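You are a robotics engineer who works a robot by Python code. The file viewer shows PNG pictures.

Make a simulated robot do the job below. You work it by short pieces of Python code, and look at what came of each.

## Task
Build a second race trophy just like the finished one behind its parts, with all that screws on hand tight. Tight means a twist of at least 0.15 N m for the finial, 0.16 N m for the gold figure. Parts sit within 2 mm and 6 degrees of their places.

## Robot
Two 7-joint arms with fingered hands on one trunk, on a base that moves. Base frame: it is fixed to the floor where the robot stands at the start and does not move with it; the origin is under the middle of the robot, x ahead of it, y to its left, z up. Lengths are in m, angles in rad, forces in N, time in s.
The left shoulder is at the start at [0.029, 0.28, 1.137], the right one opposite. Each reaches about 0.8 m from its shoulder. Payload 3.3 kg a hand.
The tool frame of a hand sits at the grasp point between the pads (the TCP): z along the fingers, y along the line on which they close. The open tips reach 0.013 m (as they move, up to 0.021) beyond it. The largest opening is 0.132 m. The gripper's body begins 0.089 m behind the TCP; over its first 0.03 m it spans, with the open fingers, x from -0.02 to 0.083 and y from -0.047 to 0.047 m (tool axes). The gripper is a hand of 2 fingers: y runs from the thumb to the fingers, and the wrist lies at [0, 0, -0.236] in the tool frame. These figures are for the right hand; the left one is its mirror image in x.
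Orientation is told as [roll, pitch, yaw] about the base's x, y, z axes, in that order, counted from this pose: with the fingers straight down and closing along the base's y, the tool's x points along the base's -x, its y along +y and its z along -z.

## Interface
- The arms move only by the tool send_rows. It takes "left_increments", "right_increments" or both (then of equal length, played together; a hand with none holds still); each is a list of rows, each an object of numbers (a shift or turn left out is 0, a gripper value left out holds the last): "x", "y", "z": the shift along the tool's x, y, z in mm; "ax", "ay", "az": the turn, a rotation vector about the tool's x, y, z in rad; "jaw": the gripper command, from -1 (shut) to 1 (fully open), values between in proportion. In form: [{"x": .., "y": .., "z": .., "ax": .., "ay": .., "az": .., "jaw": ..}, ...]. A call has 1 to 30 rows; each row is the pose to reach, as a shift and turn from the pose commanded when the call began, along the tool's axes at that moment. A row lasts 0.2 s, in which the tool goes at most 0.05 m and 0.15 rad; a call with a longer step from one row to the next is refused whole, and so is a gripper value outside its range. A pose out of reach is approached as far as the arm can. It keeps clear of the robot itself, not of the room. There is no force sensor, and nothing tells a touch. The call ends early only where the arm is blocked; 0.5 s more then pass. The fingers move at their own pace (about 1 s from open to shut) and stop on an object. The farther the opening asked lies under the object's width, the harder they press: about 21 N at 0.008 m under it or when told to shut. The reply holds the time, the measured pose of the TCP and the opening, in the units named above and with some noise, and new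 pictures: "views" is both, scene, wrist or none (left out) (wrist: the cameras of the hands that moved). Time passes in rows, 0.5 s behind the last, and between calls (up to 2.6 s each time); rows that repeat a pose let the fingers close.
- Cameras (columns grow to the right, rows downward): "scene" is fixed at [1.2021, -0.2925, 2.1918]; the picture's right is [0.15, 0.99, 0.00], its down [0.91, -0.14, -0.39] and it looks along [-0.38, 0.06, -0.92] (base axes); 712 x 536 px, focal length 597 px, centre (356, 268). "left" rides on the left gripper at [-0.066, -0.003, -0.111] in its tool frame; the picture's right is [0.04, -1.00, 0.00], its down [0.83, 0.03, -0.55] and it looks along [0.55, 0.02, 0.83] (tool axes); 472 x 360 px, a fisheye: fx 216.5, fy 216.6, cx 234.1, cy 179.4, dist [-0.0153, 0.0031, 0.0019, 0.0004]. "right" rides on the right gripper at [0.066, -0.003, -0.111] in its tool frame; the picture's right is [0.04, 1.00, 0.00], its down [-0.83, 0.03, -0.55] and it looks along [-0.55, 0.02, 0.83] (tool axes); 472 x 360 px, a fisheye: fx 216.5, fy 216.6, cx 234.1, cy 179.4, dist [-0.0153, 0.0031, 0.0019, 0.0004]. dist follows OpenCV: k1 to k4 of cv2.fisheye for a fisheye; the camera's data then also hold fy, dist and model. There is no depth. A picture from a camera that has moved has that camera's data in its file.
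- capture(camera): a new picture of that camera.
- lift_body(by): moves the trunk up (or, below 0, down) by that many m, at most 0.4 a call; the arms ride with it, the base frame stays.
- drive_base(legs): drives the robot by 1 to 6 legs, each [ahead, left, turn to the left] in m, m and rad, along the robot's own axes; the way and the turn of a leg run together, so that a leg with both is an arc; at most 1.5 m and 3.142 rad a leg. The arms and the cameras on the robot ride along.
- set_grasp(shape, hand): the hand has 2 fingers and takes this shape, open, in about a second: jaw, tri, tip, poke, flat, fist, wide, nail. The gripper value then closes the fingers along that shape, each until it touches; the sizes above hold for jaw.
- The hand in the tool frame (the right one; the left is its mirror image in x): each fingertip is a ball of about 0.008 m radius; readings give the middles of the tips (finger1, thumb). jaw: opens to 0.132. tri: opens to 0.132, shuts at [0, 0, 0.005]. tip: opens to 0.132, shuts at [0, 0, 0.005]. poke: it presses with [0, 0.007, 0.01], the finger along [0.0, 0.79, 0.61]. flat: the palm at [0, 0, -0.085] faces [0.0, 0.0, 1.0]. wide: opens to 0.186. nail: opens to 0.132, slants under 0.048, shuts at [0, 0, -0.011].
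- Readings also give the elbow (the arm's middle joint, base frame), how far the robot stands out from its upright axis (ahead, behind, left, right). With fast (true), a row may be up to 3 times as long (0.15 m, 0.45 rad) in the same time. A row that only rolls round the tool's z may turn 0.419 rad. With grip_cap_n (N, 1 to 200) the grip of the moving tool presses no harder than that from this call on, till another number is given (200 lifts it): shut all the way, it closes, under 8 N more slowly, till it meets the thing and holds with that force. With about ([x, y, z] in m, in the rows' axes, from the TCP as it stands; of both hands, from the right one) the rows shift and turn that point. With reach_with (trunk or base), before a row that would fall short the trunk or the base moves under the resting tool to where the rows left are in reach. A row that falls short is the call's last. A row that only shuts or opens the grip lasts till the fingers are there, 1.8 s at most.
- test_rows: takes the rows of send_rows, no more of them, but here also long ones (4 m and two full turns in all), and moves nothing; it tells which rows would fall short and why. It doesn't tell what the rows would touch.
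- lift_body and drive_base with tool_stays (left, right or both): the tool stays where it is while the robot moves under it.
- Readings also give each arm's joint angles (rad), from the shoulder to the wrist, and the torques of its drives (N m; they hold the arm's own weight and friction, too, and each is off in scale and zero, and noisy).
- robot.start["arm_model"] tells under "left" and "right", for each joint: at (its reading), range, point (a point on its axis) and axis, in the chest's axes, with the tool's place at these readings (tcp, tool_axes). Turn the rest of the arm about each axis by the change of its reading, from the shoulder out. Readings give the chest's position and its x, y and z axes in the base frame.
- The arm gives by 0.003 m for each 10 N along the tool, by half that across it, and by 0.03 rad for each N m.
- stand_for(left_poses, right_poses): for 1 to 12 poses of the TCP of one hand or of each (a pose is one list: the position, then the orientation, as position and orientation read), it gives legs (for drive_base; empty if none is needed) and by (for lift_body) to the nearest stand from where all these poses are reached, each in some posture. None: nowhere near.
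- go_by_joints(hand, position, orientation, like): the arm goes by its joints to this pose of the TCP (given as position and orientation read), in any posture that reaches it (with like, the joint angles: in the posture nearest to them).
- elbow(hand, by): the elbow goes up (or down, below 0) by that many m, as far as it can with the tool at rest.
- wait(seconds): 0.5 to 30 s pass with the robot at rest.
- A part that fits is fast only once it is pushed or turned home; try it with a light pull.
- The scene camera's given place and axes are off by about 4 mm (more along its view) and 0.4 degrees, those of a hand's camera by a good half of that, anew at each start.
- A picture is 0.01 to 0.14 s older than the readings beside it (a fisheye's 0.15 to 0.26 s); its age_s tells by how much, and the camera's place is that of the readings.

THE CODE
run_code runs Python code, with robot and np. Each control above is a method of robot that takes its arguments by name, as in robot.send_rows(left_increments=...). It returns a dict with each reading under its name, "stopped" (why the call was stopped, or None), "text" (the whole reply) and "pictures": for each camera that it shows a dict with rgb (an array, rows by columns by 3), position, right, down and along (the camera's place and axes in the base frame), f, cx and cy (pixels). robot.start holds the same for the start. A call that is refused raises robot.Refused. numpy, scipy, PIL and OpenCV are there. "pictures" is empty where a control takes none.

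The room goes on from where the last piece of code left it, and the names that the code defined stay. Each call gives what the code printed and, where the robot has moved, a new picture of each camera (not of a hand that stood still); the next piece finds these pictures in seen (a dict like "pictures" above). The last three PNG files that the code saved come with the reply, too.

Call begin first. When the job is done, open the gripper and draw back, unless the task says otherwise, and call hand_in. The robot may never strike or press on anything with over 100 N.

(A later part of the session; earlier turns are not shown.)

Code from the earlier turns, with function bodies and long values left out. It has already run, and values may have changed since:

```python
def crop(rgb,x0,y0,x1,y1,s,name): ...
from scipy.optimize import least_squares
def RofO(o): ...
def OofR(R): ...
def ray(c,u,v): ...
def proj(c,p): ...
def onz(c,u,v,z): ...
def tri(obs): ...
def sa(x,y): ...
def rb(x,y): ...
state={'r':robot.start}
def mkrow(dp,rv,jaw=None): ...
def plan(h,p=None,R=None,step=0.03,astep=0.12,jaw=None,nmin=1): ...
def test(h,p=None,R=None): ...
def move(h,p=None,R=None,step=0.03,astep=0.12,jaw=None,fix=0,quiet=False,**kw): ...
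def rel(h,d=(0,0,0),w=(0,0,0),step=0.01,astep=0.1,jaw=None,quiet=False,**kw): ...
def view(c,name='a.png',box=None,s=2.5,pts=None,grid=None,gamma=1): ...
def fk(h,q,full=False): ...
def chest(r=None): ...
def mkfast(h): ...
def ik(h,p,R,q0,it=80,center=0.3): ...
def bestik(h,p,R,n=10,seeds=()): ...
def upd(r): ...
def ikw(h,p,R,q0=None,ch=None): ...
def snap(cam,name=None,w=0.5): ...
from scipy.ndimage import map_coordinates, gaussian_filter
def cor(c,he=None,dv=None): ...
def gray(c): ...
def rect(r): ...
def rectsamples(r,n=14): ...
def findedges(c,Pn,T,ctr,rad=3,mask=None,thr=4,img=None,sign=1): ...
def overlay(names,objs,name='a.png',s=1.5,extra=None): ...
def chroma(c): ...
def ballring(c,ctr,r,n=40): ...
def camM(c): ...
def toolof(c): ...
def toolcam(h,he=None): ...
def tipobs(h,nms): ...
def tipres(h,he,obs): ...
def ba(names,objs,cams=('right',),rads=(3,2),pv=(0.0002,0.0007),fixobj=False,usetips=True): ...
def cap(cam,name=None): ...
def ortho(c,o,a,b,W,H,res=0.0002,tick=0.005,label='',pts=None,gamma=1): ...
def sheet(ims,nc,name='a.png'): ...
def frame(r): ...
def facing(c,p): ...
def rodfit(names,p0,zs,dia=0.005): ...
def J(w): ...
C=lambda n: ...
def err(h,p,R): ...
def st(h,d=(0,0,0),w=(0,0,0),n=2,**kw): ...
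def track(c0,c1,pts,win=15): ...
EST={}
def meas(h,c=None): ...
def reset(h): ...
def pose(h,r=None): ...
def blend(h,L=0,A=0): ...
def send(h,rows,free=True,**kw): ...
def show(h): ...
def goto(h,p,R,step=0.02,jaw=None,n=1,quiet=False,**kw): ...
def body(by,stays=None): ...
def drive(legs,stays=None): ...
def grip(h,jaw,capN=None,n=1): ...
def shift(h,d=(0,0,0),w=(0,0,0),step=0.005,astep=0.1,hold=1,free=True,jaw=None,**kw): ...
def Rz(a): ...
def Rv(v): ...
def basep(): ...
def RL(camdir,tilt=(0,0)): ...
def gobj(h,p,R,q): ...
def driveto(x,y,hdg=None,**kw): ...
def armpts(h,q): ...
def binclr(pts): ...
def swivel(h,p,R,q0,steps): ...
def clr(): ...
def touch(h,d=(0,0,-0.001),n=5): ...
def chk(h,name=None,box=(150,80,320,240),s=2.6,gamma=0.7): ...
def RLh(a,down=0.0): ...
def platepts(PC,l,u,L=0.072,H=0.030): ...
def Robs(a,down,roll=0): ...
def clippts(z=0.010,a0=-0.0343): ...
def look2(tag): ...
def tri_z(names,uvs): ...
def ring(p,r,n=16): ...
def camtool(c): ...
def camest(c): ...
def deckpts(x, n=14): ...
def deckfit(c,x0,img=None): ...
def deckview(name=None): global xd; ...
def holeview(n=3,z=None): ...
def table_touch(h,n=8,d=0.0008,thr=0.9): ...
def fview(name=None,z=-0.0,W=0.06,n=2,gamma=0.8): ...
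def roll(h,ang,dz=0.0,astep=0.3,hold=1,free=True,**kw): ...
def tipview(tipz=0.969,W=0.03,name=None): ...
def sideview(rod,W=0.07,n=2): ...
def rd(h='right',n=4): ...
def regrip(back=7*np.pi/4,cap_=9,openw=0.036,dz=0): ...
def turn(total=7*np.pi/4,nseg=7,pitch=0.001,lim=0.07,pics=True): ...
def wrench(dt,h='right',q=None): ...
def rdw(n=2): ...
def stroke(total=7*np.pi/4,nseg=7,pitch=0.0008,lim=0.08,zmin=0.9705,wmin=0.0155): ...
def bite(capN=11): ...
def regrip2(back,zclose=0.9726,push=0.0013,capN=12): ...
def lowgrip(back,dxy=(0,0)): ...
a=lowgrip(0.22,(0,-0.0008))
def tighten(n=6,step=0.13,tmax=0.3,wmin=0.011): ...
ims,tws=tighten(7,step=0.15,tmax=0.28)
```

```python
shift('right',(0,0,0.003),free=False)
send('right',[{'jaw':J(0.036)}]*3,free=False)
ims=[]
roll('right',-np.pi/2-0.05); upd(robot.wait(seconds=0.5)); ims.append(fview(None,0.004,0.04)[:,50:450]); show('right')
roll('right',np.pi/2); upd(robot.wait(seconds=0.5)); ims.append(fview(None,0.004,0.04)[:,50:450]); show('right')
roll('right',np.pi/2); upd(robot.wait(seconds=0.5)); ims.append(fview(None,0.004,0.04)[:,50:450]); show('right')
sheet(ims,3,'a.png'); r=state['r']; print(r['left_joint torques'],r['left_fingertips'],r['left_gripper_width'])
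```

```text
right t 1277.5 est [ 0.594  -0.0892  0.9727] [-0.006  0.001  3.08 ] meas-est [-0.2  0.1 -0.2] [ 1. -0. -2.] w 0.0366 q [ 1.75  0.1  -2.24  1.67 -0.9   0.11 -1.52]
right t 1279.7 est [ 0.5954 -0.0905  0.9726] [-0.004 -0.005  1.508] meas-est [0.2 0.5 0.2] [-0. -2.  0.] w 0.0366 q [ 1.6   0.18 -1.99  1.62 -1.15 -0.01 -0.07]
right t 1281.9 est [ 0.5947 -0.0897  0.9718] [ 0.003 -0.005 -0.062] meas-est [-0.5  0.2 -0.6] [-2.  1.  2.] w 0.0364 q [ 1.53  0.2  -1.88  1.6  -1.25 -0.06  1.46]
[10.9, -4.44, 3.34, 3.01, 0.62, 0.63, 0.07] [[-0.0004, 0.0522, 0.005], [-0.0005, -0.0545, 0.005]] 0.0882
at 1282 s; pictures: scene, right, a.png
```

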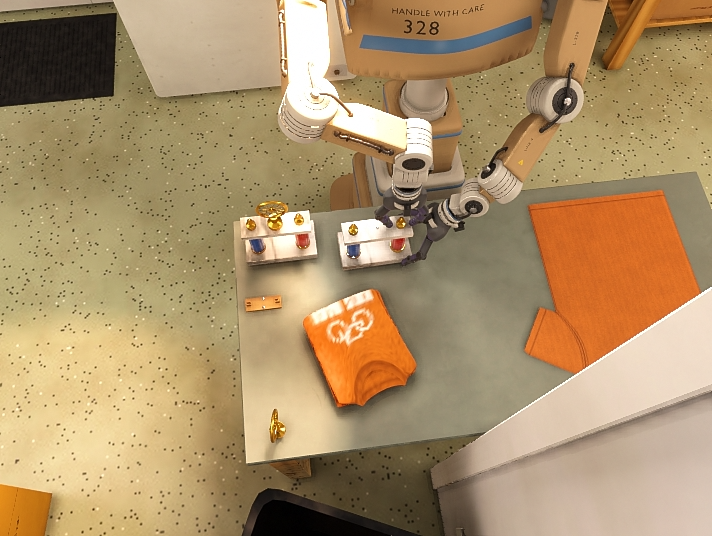

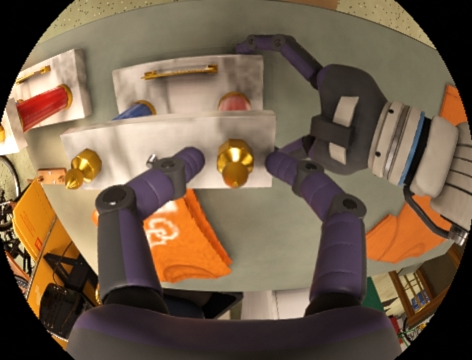

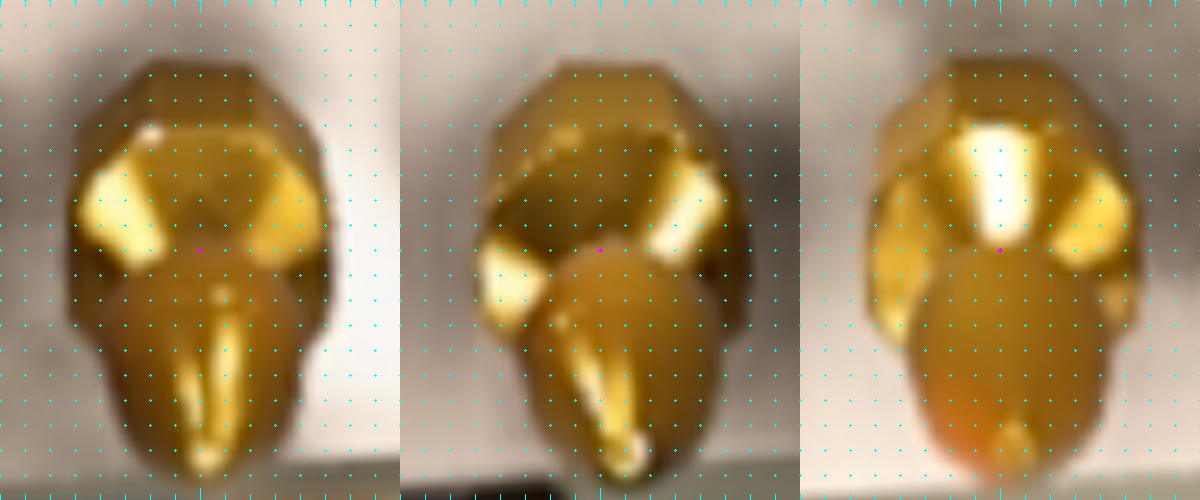

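```python
p,R=pose('right'); shift('right',R@np.array([0.0004,0.0001,0]),free=False)
roll('right',-0.05,free=False)
send('right',[{'jaw':J(0.03)}]*2,free=False)
T_=np.mean([upd(robot.wait(seconds=0.5))['right_joint torques'] for i in range(5)],0); print(T_); t0=T_.copy(); t0[6]=-0.083
for i in range(7):
    shift('right',(0,0,-0.0005),free=False); w,tw=rdw(2)
    if w[2]<-1.5: break
grip('right',-1,capN=7,n=2)
if state['r']['right_gripper_width']>0.016:
    grip('right',-1,capN=17,n=2); w,tw=rdw(2)
    for i in range(3):
        if w[2]>-2.5: shift('right',(0,0,-0.0005),free=False); w,tw=rdw()
    ims,tws=tighten(7,step=0.13,tmax=0.3,wmin=0.0145); sheet(ims,4,'b.png')
else: rdw(1)
```

```text
[12.694  0.226  5.29   0.3   -0.022  0.026 -0.084]
z 0.9713 d [0.1 0.6 0.5] F [-0.8 -0.1 -1.3] twist 0.013 q7 1.42 w 0.0296 [[0.1, 22.9, 5.0], [-0.1, -23.1, 5.5]]
z 0.9708 d [-0.1  0.5  1. ] F [-1.1  0.  -3.9] twist -0.002 q7 1.42 w 0.0302 [[0.1, 22.9, 5.0], [-0.1, -23.1, 5.5]]
width 0.0153 [[-0.0001, 0.0197, 0.0056], [-0.0004, -0.0177, 0.0066]]
z 0.9708 d [-1.  -1.3  3.2] F [ 1.   2.6 -9.4] twist -0.057 q7 1.42 w 0.0081 [[0.3, 18.8, 7.6], [0.0, -16.4, 6.6]]
at 1291 s; pictures: scene, right
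```

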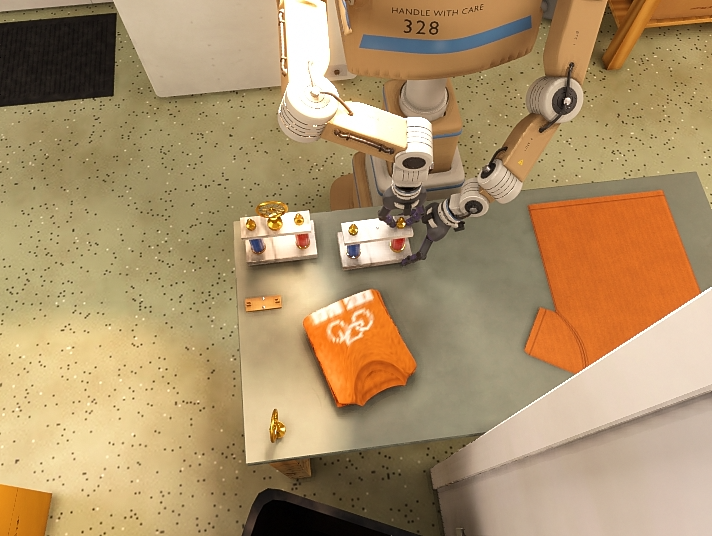

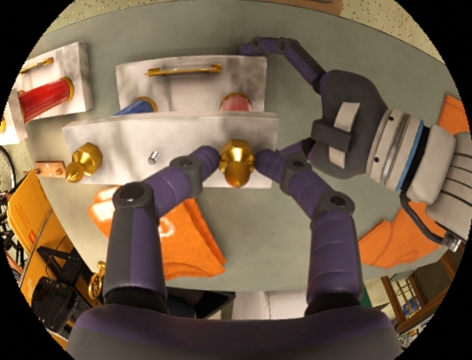

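```python
ims=[fview(None,0.004,0.06,n=1)[:,60:440]]
for i in range(4):
    shift('right',(0,0,0.0007),free=False); w,tw=rdw(2)
    if i%2: ims.append(fview(None,0.004,0.06,n=1)[:,60:440])
sheet(ims,3,'a.png')
```

```text
z 0.9715 d [-0.6 -2.   3.7] F [  1.    3.9 -10.7] twist -0.062 q7 1.42 w 0.0042 [[-0.3, 19.0, 7.9], [0.1, -16.1, 8.2]]
z 0.9722 d [-0.3 -1.4  2.8] F [ 2.7  2.8 -9.1] twist -0.062 q7 1.42 w 0.0 [[0.7, 19.3, 9.7], [0.1, -17.8, 7.9]]
z 0.9729 d [ 0.1 -1.1  2. ] F [ 2.   2.3 -6.4] twist -0.047 q7 1.42 w 0.0007 [[-0.5, 19.0, 7.7], [-0.7, -16.4, 8.3]]
z 0.9736 d [ 0.2 -1.1  1.3] F [ 2.1  3.  -4.7] twist -0.052 q7 1.42 w 0.0007 [[-0.5, 19.0, 7.7], [-0.7, -16.4, 8.3]]
at 1298 s; pictures: scene, right, a.png
```

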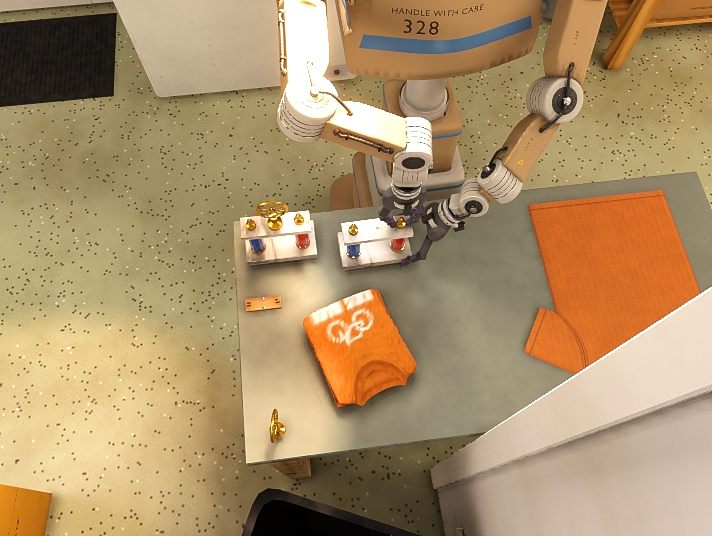

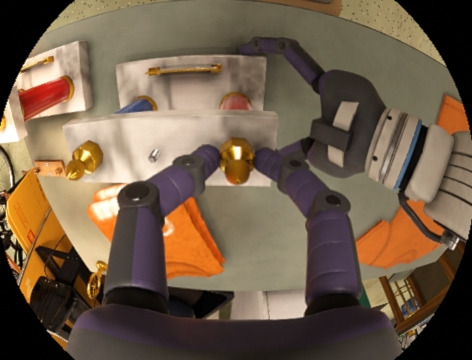

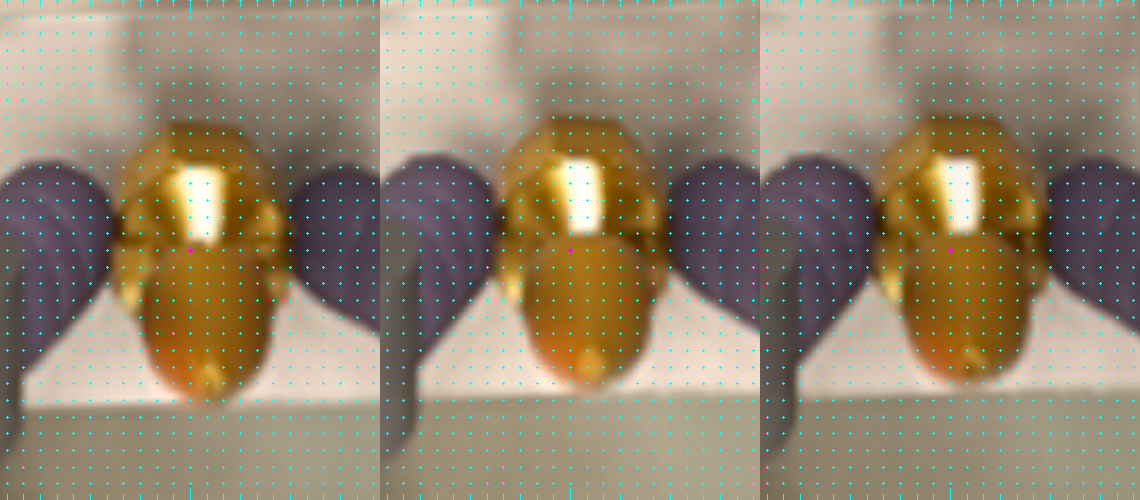

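```python
shift('right',(0,0,0.0006),free=False); rdw(2)
ims,tws=tighten(7,step=0.12,tmax=0.3,wmin=-1); sheet(ims,4,'b.png')
```

```text
z 0.9742 d [ 0.2 -1.2  0.8] F [ 1.8  2.  -1.9] twist -0.057 q7 1.42 w 0.0006 [[-0.5, 19.0, 7.7], [-0.7, -16.4, 8.3]]
z 0.9742 d [ 0.2 -0.9  1.5] F [ 1.1  3.5 -2.2] twist 0.078 q7 1.52 w 0.0003 [[-0.5, 19.0, 7.7], [-0.7, -16.4, 8.3]]
z 0.9742 d [ 0.2 -0.7 -0.5] F [0.7 2.1 0.6] twist 0.023 q7 1.65 w 0.0 [[-0.5, 15.3, 7.0], [0.2, -12.7, 7.3]]
z 0.9742 d [-0.  -0.8  0.3] F [1.5 2.  1.5] twist 0.108 q7 1.76 w 0.0 [[0.1, 14.8, 7.4], [0.5, -12.5, 7.0]]
z 0.9742 d [ 0.4 -0.5  0.5] F [-1.   1.   0.7] twist 0.038 q7 1.91 w 0.0 [[0.0, 17.5, 8.3], [0.1, -14.0, 7.5]]
z 0.9742 d [0.2 0.2 0. ] F [-0.3  0.8 -1. ] twist 0.123 q7 2.02 w 0.0 [[-0.7, 16.1, 7.1], [0.3, -12.5, 6.4]]
z 0.9742 d [ 1.1 -2.   0.2] F [-3.9  4.1 -0.1] twist 0.078 q7 2.14 w 0.0 [[-0.7, 16.1, 7.1], [0.3, -12.5, 6.4]]
z 0.9742 d [ 2.9 -3.1 -0.5] F [-4.8  6.1  1.4] twist -0.002 q7 2.26 w 0.0 [[0.3, 16.0, 6.8], [-0.2, -11.5, 6.6]]
at 1311 s; pictures: scene, right, b.png
```

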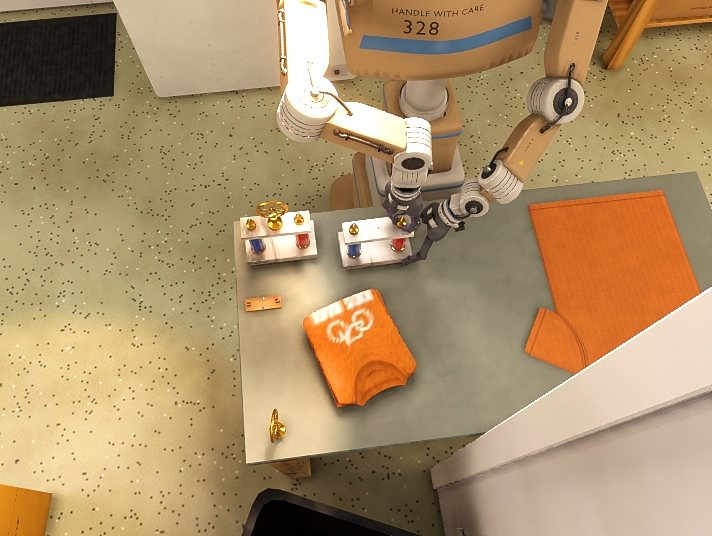

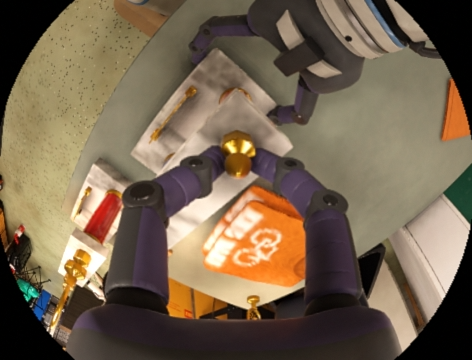

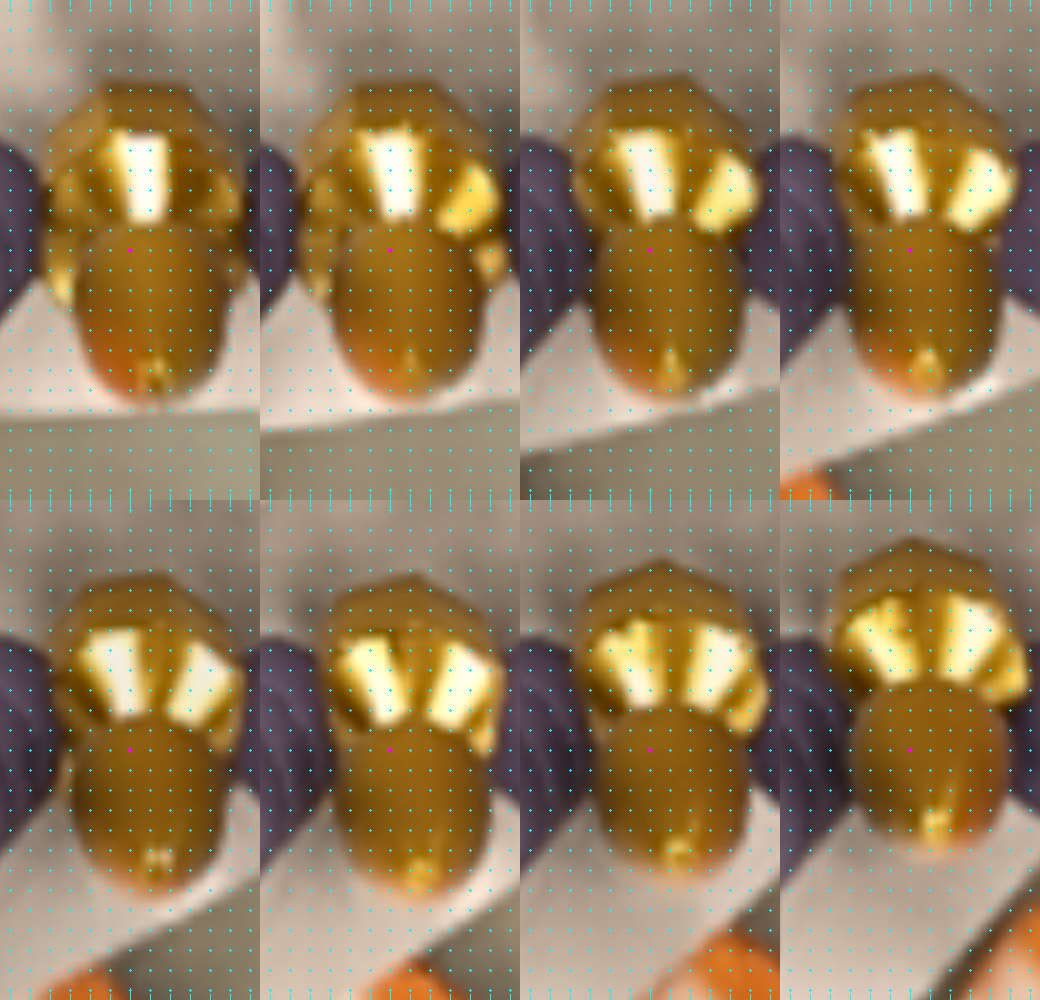

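```python
shift('right',(0,0,0.0),free=False)
send('right',[{'jaw':J(0.036)}]*3,free=False); reset('right')
def nutfit(zb=None,ap=0.0104,c=None,x0=(0,0),N=8,span=1.0,show_=True):
    """front bottom edges of the nut in the tool frame -> x,y (m), angle of the nearest flat's normal (rad, about tool z)"""
    cs=[cap('right') for i in range(2)] if c is None else [c]
    if zb is None: zb=pose('right')[0][2]-0.9582
    ct=cor(camtool(cs[0])); a=np.mean([np.asarray(k['rgb'],float) for k in cs],0)
    sat=gaussian_filter((a[...,0]-a[...,2])/(a[...,0]+a[...,2]+10),0.5)
    ctr=np.array(x0,float)
    for it in range(2):
        pts=[]
        for t in np.linspace(-span,span,31):
            rr=np.arange(ap*0.72,ap+0.007,0.0001); P_=np.c_[ctr[0]+rr*np.cos(t),ctr[1]+rr*np.sin(t),np.full(len(rr),zb)]
            uv=proj(ct,P_); s=map_coordinates(sat,[uv[:,1],uv[:,0]],order=1); out=np.median(s[-12:]); mx=s.max()
            if mx-out<0.15: continue
            k=np.where(s>out+0.45*(min(mx,np.percentile(s[:25],70))-out))[0]
            if len(k) and k[-1]<len(rr)-8: pts.append(P_[k[-1],:2])
        pts=np.array(pts)
        def f(x):
            d=pts-x[:2]; ang=(np.arctan2(d[:,1],d[:,0])-x[2]+np.pi/N)%(2*np.pi/N)-np.pi/N
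            return np.r_[np.linalg.norm(d,axis=1)*np.cos(ang)-x[3],(x[3]-ap-0.0002)*2]*1e3
        best=min([least_squares(f,[ctr[0],ctr[1],t_,ap],loss='soft_l1',f_scale=0.15,x_scale=[1e-3,1e-3,.1,1e-3]) for t_ in np.linspace(-np.pi/N,np.pi/N,6,endpoint=False)],key=lambda r:r.cost)
        ctr=best.x[:2]
    th=(best.x[2]+np.pi/N)%(2*np.pi/N)-np.pi/N
    im=ortho([camtool(k) for k in cs],(0,0,zb),(0,1,0),(1,0,0),ap*4,ap*4,res=ap*4/400,tick=0.002,gamma=0.8,pts=[np.r_[ctr+ap/np.cos(np.pi/N)*np.array([np.cos(th+np.pi/N+k*2*np.pi/N),np.sin(th+np.pi/N+k*2*np.pi/N)]),zb] for k in range(N)])
    if show_: print('nut xy',np.round(ctr*1e3,1),'ang %.3f'%th,'n',len(pts),'rms %.2f'%np.std(best.fun),'world angle %.1f'%(np.degrees(OofR(pose('right')[1])[2]-th)%45))
    return ctr,th,im
ims=[]
p,R=pose('right'); goto('right',(p[0],p[1],0.9735),RofO([0,0,OofR(R)[2]]),step=0.003)
for i in range(3):
    upd(robot.wait(seconds=0.5)); ctr,th,im=nutfit(); ims.append(im); print(np.round(pose('right')[0]+pose('right')[1]@np.r_[ctr,0],4))
    if i<2: roll('right',-np.pi/2)
sheet(ims,3,'a.png'); show('right')
```

```text
right t 1313.6 est [ 0.5944 -0.089   0.9734] [ 0.001 -0.    -0.849] meas-est [-0.  -0.  -0.1] [ 1. -2.  0.] w 0.0368 q [ 1.55  0.2  -1.9   1.61 -1.23 -0.04  2.26]
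nut xy [1.5 0.3] ang 0.299 n 31 rms 0.09 world angle 24.2
[ 0.5936 -0.0877  0.9734]
nut xy [-0.4  0.3] ang 0.312 n 31 rms 0.15 world angle 23.5
[ 0.5937 -0.089   0.9737]
nut xy [-0.1 -0.7] ang 0.331 n 31 rms 0.15 world angle 22.3
[ 0.595  -0.0889  0.9727]
right t 1318.6 est [ 0.5946 -0.0894  0.9727] [-0.001 -0.002  2.291] meas-est [-0.   0.1 -0.3] [-0.  2. -2.] w 0.0368 q [ 1.75  0.1  -2.23  1.66 -0.92  0.12 -0.74]
at 1319 s; pictures: scene, right, a.png
```

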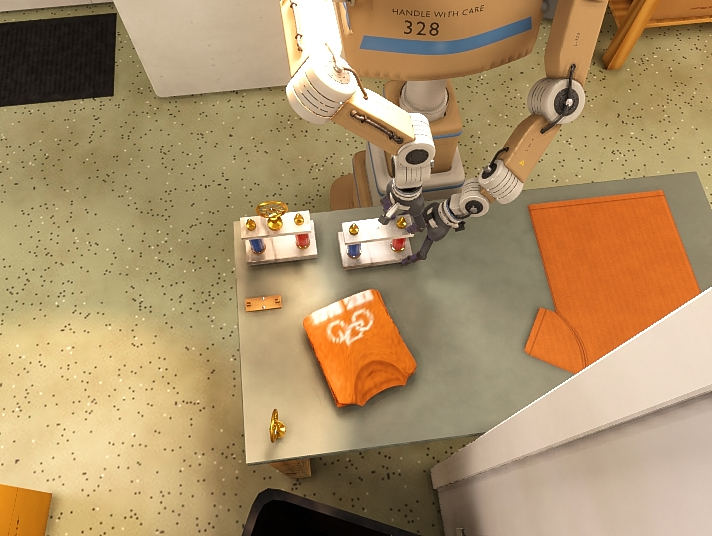

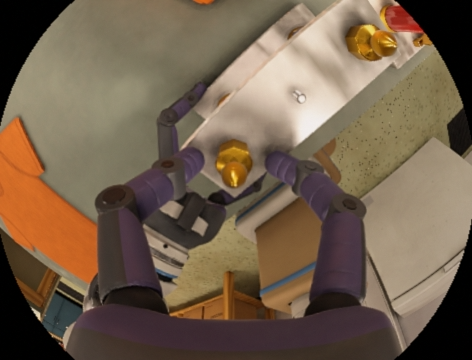

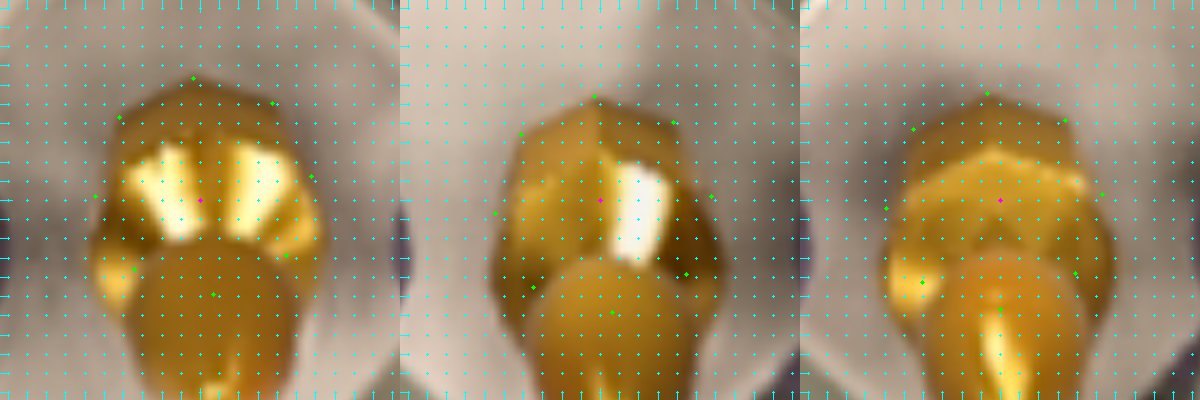

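```python
def square(lead=0.04,extra=0.0):
    upd(robot.wait(seconds=0.5)); ctr,th,im=nutfit()
    roll('right',th-lead+extra,astep=0.3,free=False)
    for i in range(2):
        upd(robot.wait(seconds=0.5)); ctr,th,im=nutfit(); e_=ctr-[0.0003,0.0]
        if np.linalg.norm(e_)<0.0004: break
        shift('right',pose('right')[1]@np.r_[e_,0],free=False)
    return im
def attempt(clear=0.0012,Fz=-4,capN=17,n=5,step=0.15,tmax=0.3):
    global t0
    send('right',[{'jaw':J(0.028)}]*2,free=False)
    shift('right',(0,0,0.9722-EST['right'][0][2]),free=False)
    t0=np.mean([upd(robot.wait(seconds=0.5))['right_joint torques'] for i in range(4)],0); t0[6]=-0.083
    for i in range(8):
        shift('right',(0,0,-0.0004),free=False); w,tw=rdw(1)
        if w[2]<-1.5: break
    shift('right',(0,0,clear+0.0005),free=False); rdw(1)
    grip('right',-1,capN=7,n=2); w,tw=rdw(1)
    if state['r']['right_gripper_width']<0.0168: return [],[]
    for i in range(5):
        if w[2]>Fz+1: shift('right',(0,0,-0.0005),free=False); w,tw=rdw(1)
    grip('right',-1,capN=capN,n=2); w,tw=rdw(1)
    if state['r']['right_gripper_width']<0.016: return [],[]
    return tighten(n,step=step,tmax=tmax,wmin=0.0155)
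im=square(extra=-np.pi/2)
ims,tws=attempt()
if ims: sheet(ims,4,'b.png')
```

```text
nut xy [-0.1 -0.7] ang 0.322 n 31 rms 0.14 world angle 22.9
nut xy [ 0.7 -1. ] ang 0.013 n 31 rms 0.10 world angle 24.4
nut xy [ 1.  -0.5] ang 0.024 n 31 rms 0.12 world angle 23.8
z 0.9718 d [-0.1  0.1  0.4] F [ 0.2 -0.1 -0.2] twist 0.003 q7 -2.00 w 0.0281 [[-0.7, 22.3, 5.5], [0.2, -24.0, 5.0]]
z 0.9714 d [0.  0.  0.8] F [ 0.   0.1 -0.2] twist -0.007 q7 -2.00 w 0.0281 [[-0.7, 22.3, 5.5], [0.2, -24.0, 5.0]]
z 0.9710 d [0.  0.  1.2] F [0.1 0.1 0.2] twist 0.013 q7 -2.00 w 0.0281 [[-0.7, 22.3, 5.5], [0.2, -24.0, 5.0]]
z 0.9706 d [-0.6  0.1  0.9] F [-1.4 -1.1 -1.8] twist -0.007 q7 -2.00 w 0.0284 [[-0.7, 22.3, 5.5], [0.2, -24.0, 5.0]]
z 0.9723 d [-0.7  0.2  0.6] F [ 0.1 -0.1 -0.1] twist 0.003 q7 -2.00 w 0.0284 [[-0.7, 22.3, 5.5], [0.2, -24.0, 5.0]]
width 0.0181 [[0.0, 0.0168, 0.0047], [-0.0002, -0.0164, 0.0039]]
z 0.9723 d [-0.5  0.2  0.2] F [-0.3  0.2  1. ] twist 0.013 q7 -2.00 w 0.018 [[0.0, 16.8, 4.7], [0.1, -16.8, 3.9]]
z 0.9718 d [-0.5  0.2  0.7] F [-0.2  0.2  1.2] twist 0.003 q7 -2.00 w 0.018 [[0.0, 16.8, 4.7], [0.1, -16.8, 3.9]]
z 0.9713 d [-0.2  0.3  1.1] F [ 0.5  0.4 -0.4] twist -0.017 q7 -2.00 w 0.018 [[0.0, 16.8, 4.7], [0.1, -16.8, 3.9]]
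z 0.9708 d [-0.2  0.3  1.6] F [ 0.6  0.4 -0.2] twist 0.003 q7 -2.00 w 0.018 [[0.0, 16.8, 4.7], [0.1, -16.8, 3.9]]
z 0.9703 d [-0.1  0.3  2.1] F [ 0.8  0.4 -0.4] twist 0.003 q7 -2.00 w 0.018 [[0.0, 16.8, 4.7], [0.1, -16.8, 3.9]]
z 0.9698 d [-0.1  0.3  2.6] F [ 0.6  0.4 -0.1] twist -0.017 q7 -2.00 w 0.018 [[0.0, 16.8, 4.7], [0.1, -16.8, 3.9]]
width 0.0175 [[0.0004, 0.0167, 0.0054], [0.0001, -0.0168, 0.0039]]
z 0.9698 d [-0.5 -0.3  1.9] F [-0.1  0.6 -0.4] twist -0.027 q7 -2.00 w 0.0172 [[0.4, 16.7, 5.4], [0.1, -16.8, 3.9]]
z 0.9698 d [-0.2  0.   1.8] F [ 0.8  0.5 -1.5] twist 0.158 q7 -1.88 w 0.0172 [[0.4, 16.7, 5.4], [0.1, -16.8, 3.9]]
z 0.9698 d [-1.  -0.3  1.8] F [-2.   1.5 -0.3] twist 0.203 q7 -1.74 w 0.0172 [[0.4, 16.7, 5.4], [0.1, -16.8, 3.9]]
z 0.9698 d [-0.7 -0.4  1.8] F [-0.1  1.1 -0.5] twist 0.238 q7 -1.61 w 0.0173 [[0.4, 16.7, 5.4], [0.1, -16.8, 3.9]]
z 0.9698 d [-0.6 -1.4  1.6] F [-1.9  1.3  0.1] twist 0.273 q7 -1.47 w 0.0173 [[0.4, 16.7, 5.4], [0.1, -16.8, 3.9]]
z 0.9698 d [-0.6 -0.4  1.4] F [-0.6  1.1 -0.2] twist 0.283 q7 -1.33 w 0.0177 [[0.4, 16.7, 5.4], [0.1, -16.8, 3.9]]
at 1347 s; pictures: scene, right, b.png
```

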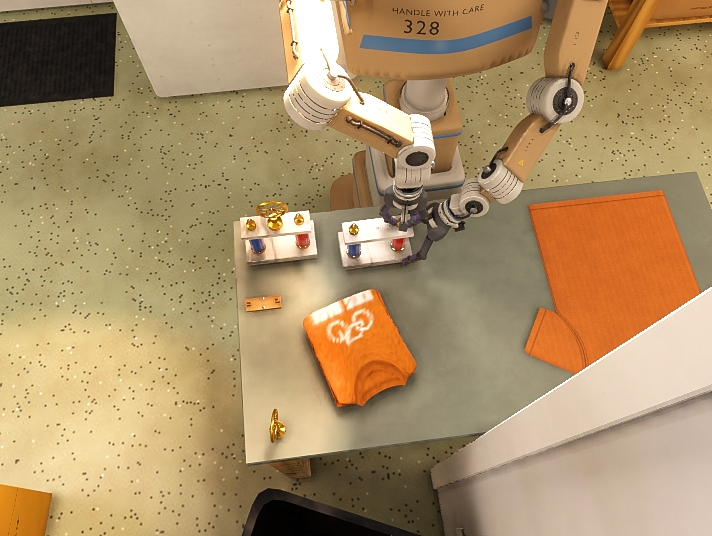

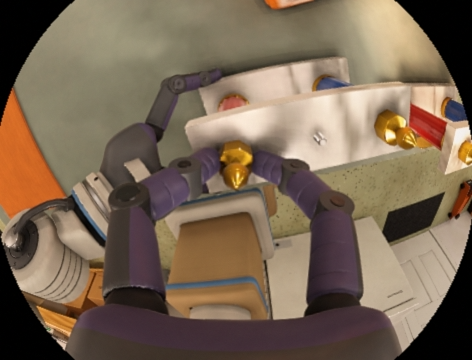

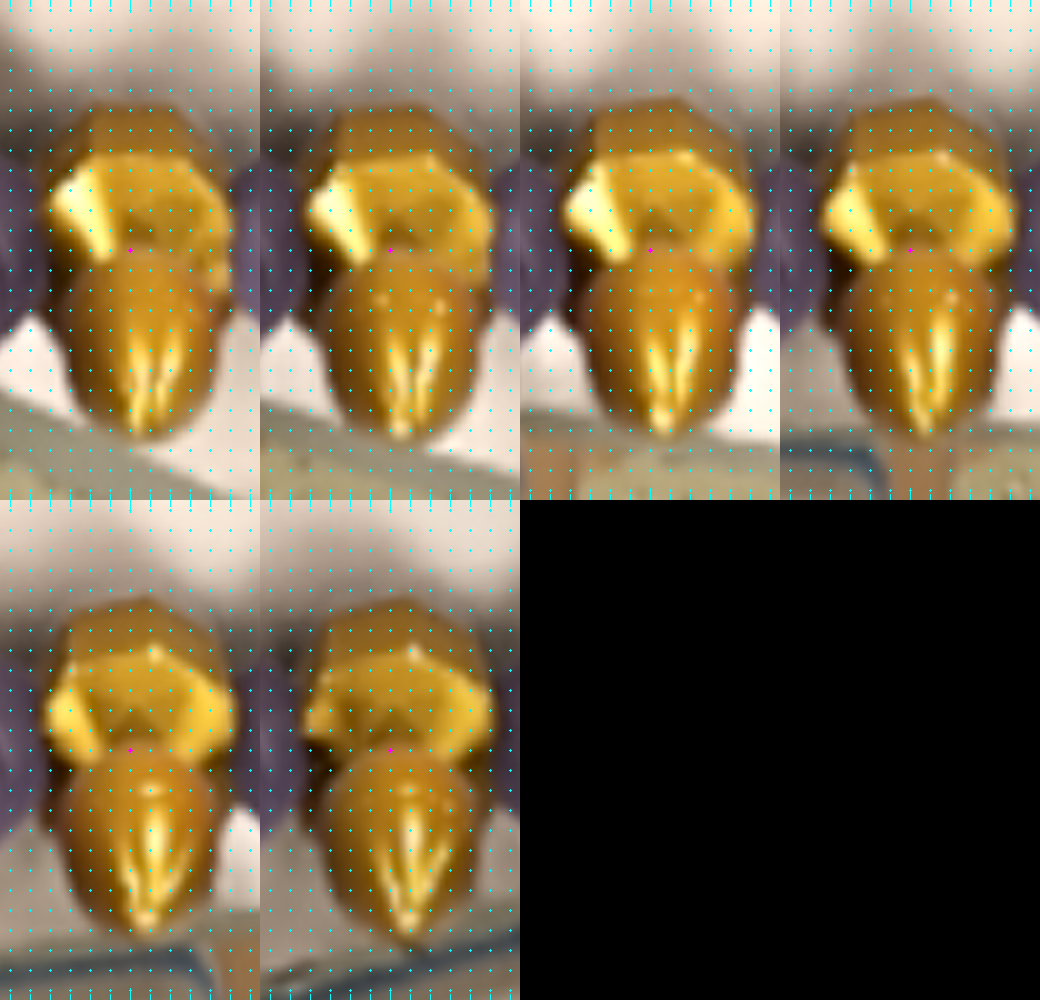

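```python
send('right',[{'jaw':J(0.036)}]*3,free=False)
shift('right',(0,0,0.0025),free=False); reset('right')
upd(robot.wait(seconds=0.5)); ctr,th,im0=nutfit(); FIN2=pose('right')[0]+pose('right')[1]@np.r_[ctr,0]; print(FIN2)
shift('right',(0,0,0.05),step=0.012)
goto('right',(FIN2[0]+0.001,FIN2[1]-0.110,1.02),RofO([0,0,np.pi+0.3]),step=0.02)
c=snap('right','e2')
goto('right',(FIN2[0]+0.001,FIN2[1]-0.110,0.99),RofO([0,0,np.pi+0.3]),step=0.01)
upd(robot.wait(seconds=0.5)); ctr,th,im=nutfit()
sheet([im0,im],2,'a.png')
```

```text
nut xy [-0.7  0.8] ang -0.254 n 31 rms 0.17 world angle 41.6
[ 0.5944 -0.0879  0.9732]
right t 1353.4 est [ 0.5954 -0.198   1.0203] [-0.    -0.001 -2.842] meas-est [ 0.1 -0.1  0.4] [1. 2. 0.] w 0.0373 q [ 1.87  0.48 -2.2   1.88 -1.03  0.11 -2.09]
right t 1355.8 est [ 0.5956 -0.198   0.99  ] [-0.    -0.    -2.842] meas-est [ 0.4 -0.1 -0.1] [1. 1. 0.] w 0.0373 q [ 1.79  0.46 -2.22  1.83 -0.99  0.05 -2.12]
nut xy [-0.9 -0.5] ang -0.032 n 31 rms 0.21 world angle 19.0
at 1356 s; pictures: scene, right, a.png
```

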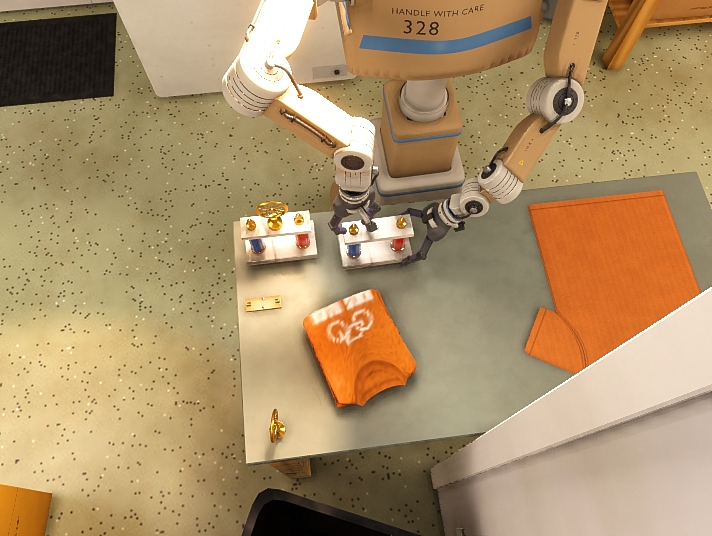

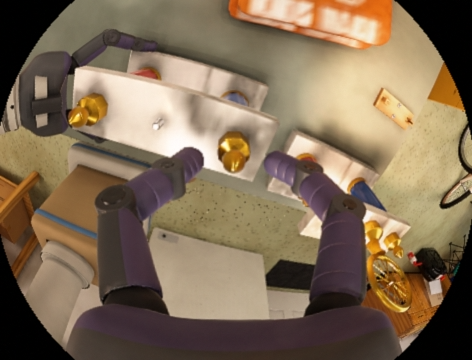

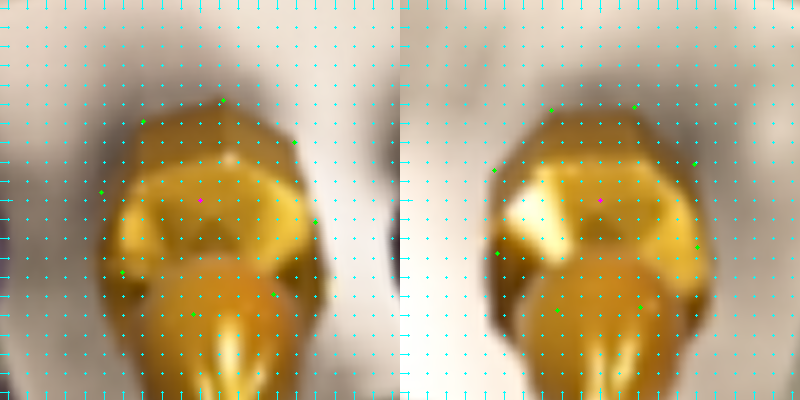

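```python
shift('right',pose('right')[1]@np.r_[ctr-[0.0003,0],0]+[0,0,-0.0165],step=0.005)
im=square()
ims,tws=attempt(n=3,step=0.13,tmax=0.27)
if ims: sheet(ims,4,'b.png')
send('right',[{'jaw':J(0.036)}]*3,free=False)
shift('right',(0,0,0.0025),free=False); reset('right')
upd(robot.wait(seconds=0.5)); ctr,th,im0=nutfit(); FIN1=pose('right')[0]+pose('right')[1]@np.r_[ctr,0]; print(FIN1)
```

```text
nut xy [0.1 1. ] ang -0.027 n 31 rms 0.19 world angle 18.7
nut xy [0.4 0.9] ang 0.027 n 31 rms 0.15 world angle 19.4
nut xy [ 0.5 -0.8] ang 0.032 n 31 rms 0.17 world angle 19.2
z 0.9718 d [-0.6 -1.4  0.8] F [-0.   0.  -0.5] twist -0.007 q7 -2.19 w 0.0273 [[0.2, 23.3, 6.0], [-0.4, -23.7, 5.3]]
z 0.9714 d [-0.6 -0.5  1.1] F [-0.7  0.6 -1.7] twist 0.003 q7 -2.19 w 0.0273 [[0.2, 23.3, 6.0], [-0.4, -23.7, 5.3]]
z 0.9731 d [ 0.3 -0.3  0.4] F [-0.2 -0.   0.4] twist 0.013 q7 -2.19 w 0.0275 [[0.2, 23.3, 6.0], [-0.4, -23.7, 5.3]]
width 0.0157 [[0.0005, 0.0172, 0.0057], [0.0005, -0.0159, 0.0049]]
z 0.9731 d [-0.2 -0.1  0.5] F [-2.   1.   3.2] twist 0.003 q7 -2.19 w 0.0158 [[0.5, 17.2, 5.7], [0.5, -15.9, 4.9]]
nut xy [0.3 1.5] ang 0.003 n 31 rms 0.17 world angle 20.5
[ 0.5949 -0.1988  0.9762]
at 1374 s; pictures: scene, right
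```

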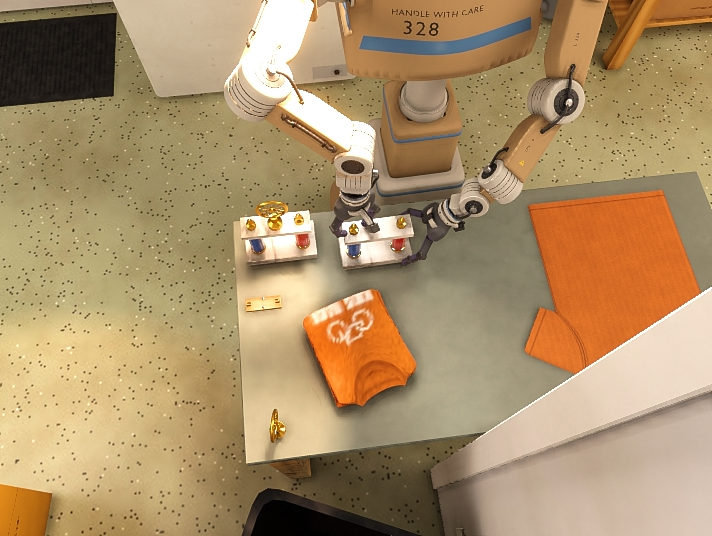

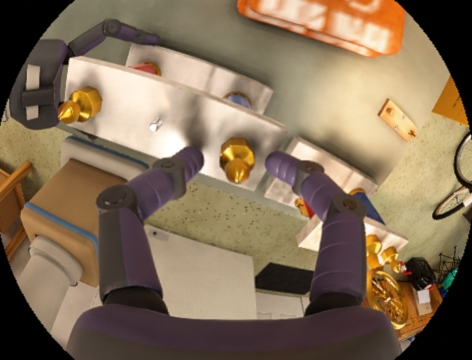

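```python
def tipsum():
    f=state['r']['right_fingertips']; return (f[0][1]-f[1][1])*1e3
def attempt(clear=0.001,capN=17,n=5,step=0.15,tmax=0.3):
    global t0
    send('right',[{'jaw':J(0.028)}]*2,free=False)
    shift('right',(0,0,0.9722-EST['right'][0][2]),free=False)
    t0=np.mean([upd(robot.wait(seconds=0.5))['right_joint torques'] for i in range(4)],0); t0[6]=-0.083
    for i in range(8):
        shift('right',(0,0,-0.0006),free=False); w,tw=rdw(1)
        if w[2]<-1.5: break
    shift('right',(0,0,clear+0.0005),free=False); rdw(1)
    grip('right',-1,capN=7,n=2); w,tw=rdw(1)
    if not 30.5<tipsum()<34.6: return [],[]
    for i in range(2):
        if w[2]>-0.5: shift('right',(0,0,-0.0008),free=False); w,tw=rdw(1)
    grip('right',-1,capN=capN,n=2); w,tw=rdw(1)
    if not 30<tipsum()<34.6: return [],[]
    return tighten(n,step=step,tmax=tmax,wmin=0.0135)
shift('right',(0,0,-0.003),free=False)
im=square()
ims,tws=attempt(n=3,step=0.13,tmax=0.27)
if ims: sheet(ims,4,'b.png')
send('right',[{'jaw':J(0.036)}]*3,free=False)
shift('right',(0,0,0.0025),free=False); reset('right')
upd(robot.wait(seconds=0.5)); ctr,th,im0=nutfit(); FIN1=pose('right')[0]+pose('right')[1]@np.r_[ctr,0]; print(FIN1)
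```

```text
nut xy [0.6 1.4] ang 0.013 n 31 rms 0.16 world angle 19.9
nut xy [0.3 0.9] ang 0.064 n 31 rms 0.20 world angle 18.5
nut xy [0.2 0.2] ang 0.053 n 31 rms 0.17 world angle 19.2
z 0.9716 d [ 0.1 -0.4  0.7] F [-0.2  0.   0.2] twist 0.003 q7 -2.23 w 0.0267 [[-0.1, 22.2, 4.3], [0.7, -23.1, 4.8]]
z 0.9710 d [ 0.1 -0.6  1.2] F [ 0.7 -0.8 -1.9] twist -0.007 q7 -2.23 w 0.027 [[-0.1, 22.2, 4.3], [0.7, -23.1, 4.8]]
z 0.9725 d [ 0.3 -0.9  0.8] F [-0.1  0.3 -0.1] twist 0.003 q7 -2.22 w 0.0266 [[-0.1, 22.2, 4.3], [0.7, -23.1, 4.8]]
width 0.0169 [[-0.0002, 0.0157, 0.0049], [0.0005, -0.0167, 0.005]]
z 0.9725 d [ 0.1 -0.6 -0. ] F [-0.  -0.8  1.4] twist -0.007 q7 -2.22 w 0.0167 [[-0.2, 15.7, 4.9], [0.5, -16.7, 5.0]]
z 0.9717 d [ 0.7 -0.1  0.6] F [ 1.7  0.8 -1.7] twist -0.027 q7 -2.23 w 0.0167 [[-0.2, 15.7, 4.9], [0.2, -15.9, 4.2]]
width 0.0167 [[-0.0002, 0.0157, 0.0049], [0.0, -0.0152, 0.0036]]
z 0.9717 d [1.  0.  0.1] F [ 1.9 -1.5 -1.7] twist -0.037 q7 -2.23 w 0.0166 [[-0.2, 15.7, 4.9], [0.0, -16.3, 4.3]]
z 0.9717 d [ 0.6  1.1 -0.2] F [ 2.2  0.6 -1.6] twist 0.133 q7 -2.11 w 0.0166 [[-0.2, 15.7, 4.9], [-0.4, -15.5, 4.1]]
z 0.9717 d [ 0.8  0.3 -0.1] F [ 0.2  0.8 -1.3] twist 0.193 q7 -1.99 w 0.0166 [[-0.2, 15.7, 4.9], [-0.6, -16.1, 5.2]]
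z 0.9717 d [ 0.9  0.5 -0. ] F [0.8 0.8 1.4] twist 0.058 q7 -1.86 w 0.0144 [[0.5, 13.9, 3.8], [0.0, -13.1, 4.2]]
nut xy [-0.1  0.8] ang -0.163 n 31 rms 0.13 world angle 9.4
[ 0.594  -0.1991  0.9752]
at 1396 s; pictures: scene, right, b.png
```

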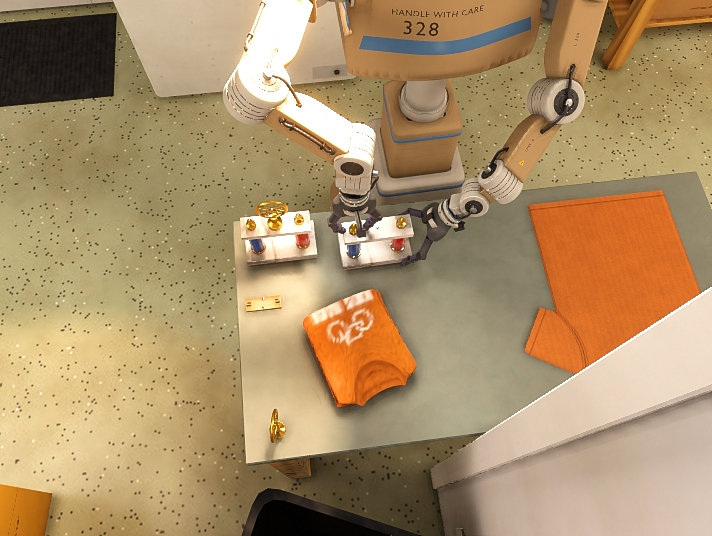

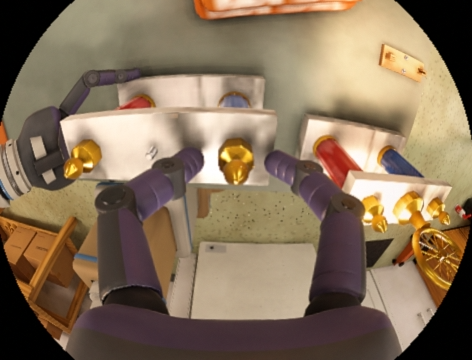

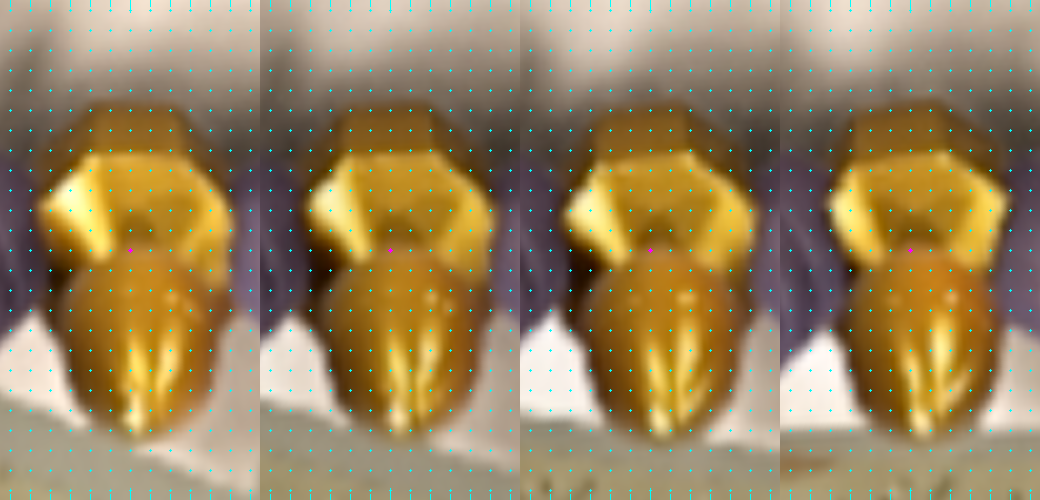

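```python
def cycle(n=5,step=0.13,tmax=0.29,extra=0.0,clear=0.0008):
    shift('right',(0,0,0.9730-EST['right'][0][2]),free=False)
    im=square(extra=extra)
    ims,tws=attempt(clear=clear,n=n,step=step,tmax=tmax)
    if ims: sheet(ims,6,'b.png')
    send('right',[{'jaw':J(0.036)}]*3,free=False)
    shift('right',(0,0,0.0025),free=False); reset('right')
    upd(robot.wait(seconds=0.5)); ctr,th,im0=nutfit(); return tws
cycle()
```

```text
nut xy [-0.3 -0. ] ang -0.188 n 31 rms 0.19 world angle 10.9
nut xy [-0.9 -0.1] ang 0.051 n 31 rms 0.13 world angle 10.3
nut xy [-0.7  0.3] ang 0.062 n 31 rms 0.13 world angle 9.6
z 0.9716 d [ 1.3  0.4 -0.5] F [-0.3 -0.1  0. ] twist -0.007 q7 -2.07 w 0.0279 [[-0.1, 22.1, 4.5], [0.0, -22.6, 5.4]]
z 0.9710 d [ 1.5  0.2 -0. ] F [ 0.4 -0.6 -3.1] twist 0.003 q7 -2.07 w 0.0282 [[-0.1, 22.1, 4.5], [0.0, -22.6, 5.4]]
z 0.9723 d [ 1.9 -0.3 -1.2] F [-0.2  0.1  1.8] twist 0.003 q7 -2.07 w 0.028 [[-0.1, 22.1, 4.5], [0.0, -22.6, 5.4]]
width 0.0109 [[0.0, 0.0187, 0.0069], [0.0001, -0.0171, 0.007]]
z 0.9723 d [1.6 2.4 2.4] F [ 0.2 -4.9 -3.4] twist -0.037 q7 -2.07 w 0.0029 [[-0.3, 20.1, 8.3], [0.0, -15.3, 8.1]]
nut xy [ 2.2 -0.6] ang 0.047 n 31 rms 0.14 world angle 10.6
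at 1410 s; pictures: scene, right
```

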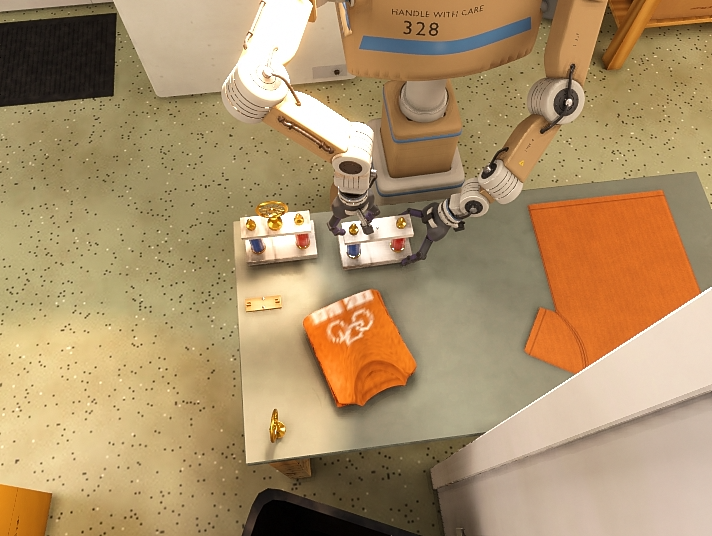

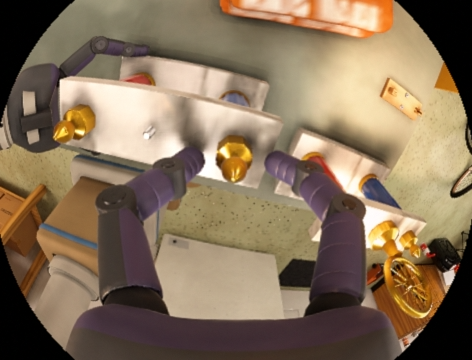

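```python
cycle(clear=0.0016)
```

```text
nut xy [ 1.4 -0.3] ang 0.048 n 31 rms 0.16 world angle 10.5
nut xy [ 2.3 -0.7] ang 0.053 n 31 rms 0.20 world angle 9.7
nut xy [0.2 0.9] ang 0.077 n 31 rms 0.17 world angle 8.3
z 0.9716 d [0.6 1.2 0.4] F [-0.1  0.2  0.2] twist -0.007 q7 -2.07 w 0.0259 [[0.9, 21.4, 4.7], [0.0, -22.5, 4.7]]
z 0.9710 d [0.2 1.5 0.5] F [-0.9 -0.7 -2.6] twist -0.027 q7 -2.07 w 0.0262 [[0.9, 21.4, 4.7], [0.0, -22.5, 4.7]]
z 0.9731 d [-0.4  0.8 -0.4] F [-0.1  0.5  0.6] twist 0.003 q7 -2.07 w 0.026 [[0.5, 22.4, 5.1], [0.0, -22.5, 4.7]]
width 0.0176 [[0.0005, 0.0168, 0.0052], [-0.0001, -0.0166, 0.0035]]
z 0.9731 d [-0.4  0.9 -0.7] F [-0.3 -0.1  2. ] twist 0.003 q7 -2.07 w 0.0176 [[0.5, 16.8, 5.2], [-0.1, -16.6, 3.5]]
z 0.9723 d [-0.4  0.9  0.1] F [-0.3 -0.2  2.2] twist 0.003 q7 -2.07 w 0.0176 [[0.5, 16.8, 5.2], [-0.1, -16.6, 3.5]]
z 0.9715 d [-0.1  0.8  0.3] F [ 1.1 -1.2 -0.2] twist -0.017 q7 -2.07 w 0.0178 [[0.5, 16.8, 5.2], [-0.1, -16.6, 3.5]]
width 0.0178 [[0.0005, 0.0168, 0.0052], [-0.0003, -0.0164, 0.0043]]
z 0.9715 d [-0.4  1.2  0. ] F [-0.9  0.  -0.1] twist -0.007 q7 -2.07 w 0.0176 [[0.5, 16.8, 5.2], [-0.3, -16.4, 4.3]]
z 0.9715 d [ 0.3  0.7 -0.1] F [ 1.1 -1.1 -0.3] twist 0.143 q7 -1.96 w 0.0175 [[0.2, 14.7, 5.1], [-0.3, -16.4, 4.3]]
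z 0.9715 d [ 0.   1.1 -0.4] F [1.  0.7 1.6] twist 0.238 q7 -1.83 w 0.0172 [[-0.4, 16.0, 4.4], [-0.3, -16.4, 4.3]]
z 0.9715 d [0.1 0.6 0.1] F [-2.1 -0.5  2.1] twist 0.248 q7 -1.71 w 0.0172 [[-0.4, 16.0, 4.4], [-0.3, -16.4, 4.3]]
z 0.9715 d [-0.5  0.6  0.6] F [-2.8  1.5  2.5] twist 0.288 q7 -1.58 w 0.0171 [[-0.4, 16.0, 4.4], [-0.3, -16.4, 4.3]]
z 0.9715 d [-0.2  0.5  0.6] F [-0.9 -1.2 -0.3] twist 0.318 q7 -1.47 w 0.0172 [[-0.4, 16.0, 4.4], [0.2, -17.1, 4.4]]
nut xy [ 0.4 -0.7] ang -0.243 n 31 rms 0.18 world angle 34.6
at 1437 s; pictures: scene, right, b.png
```

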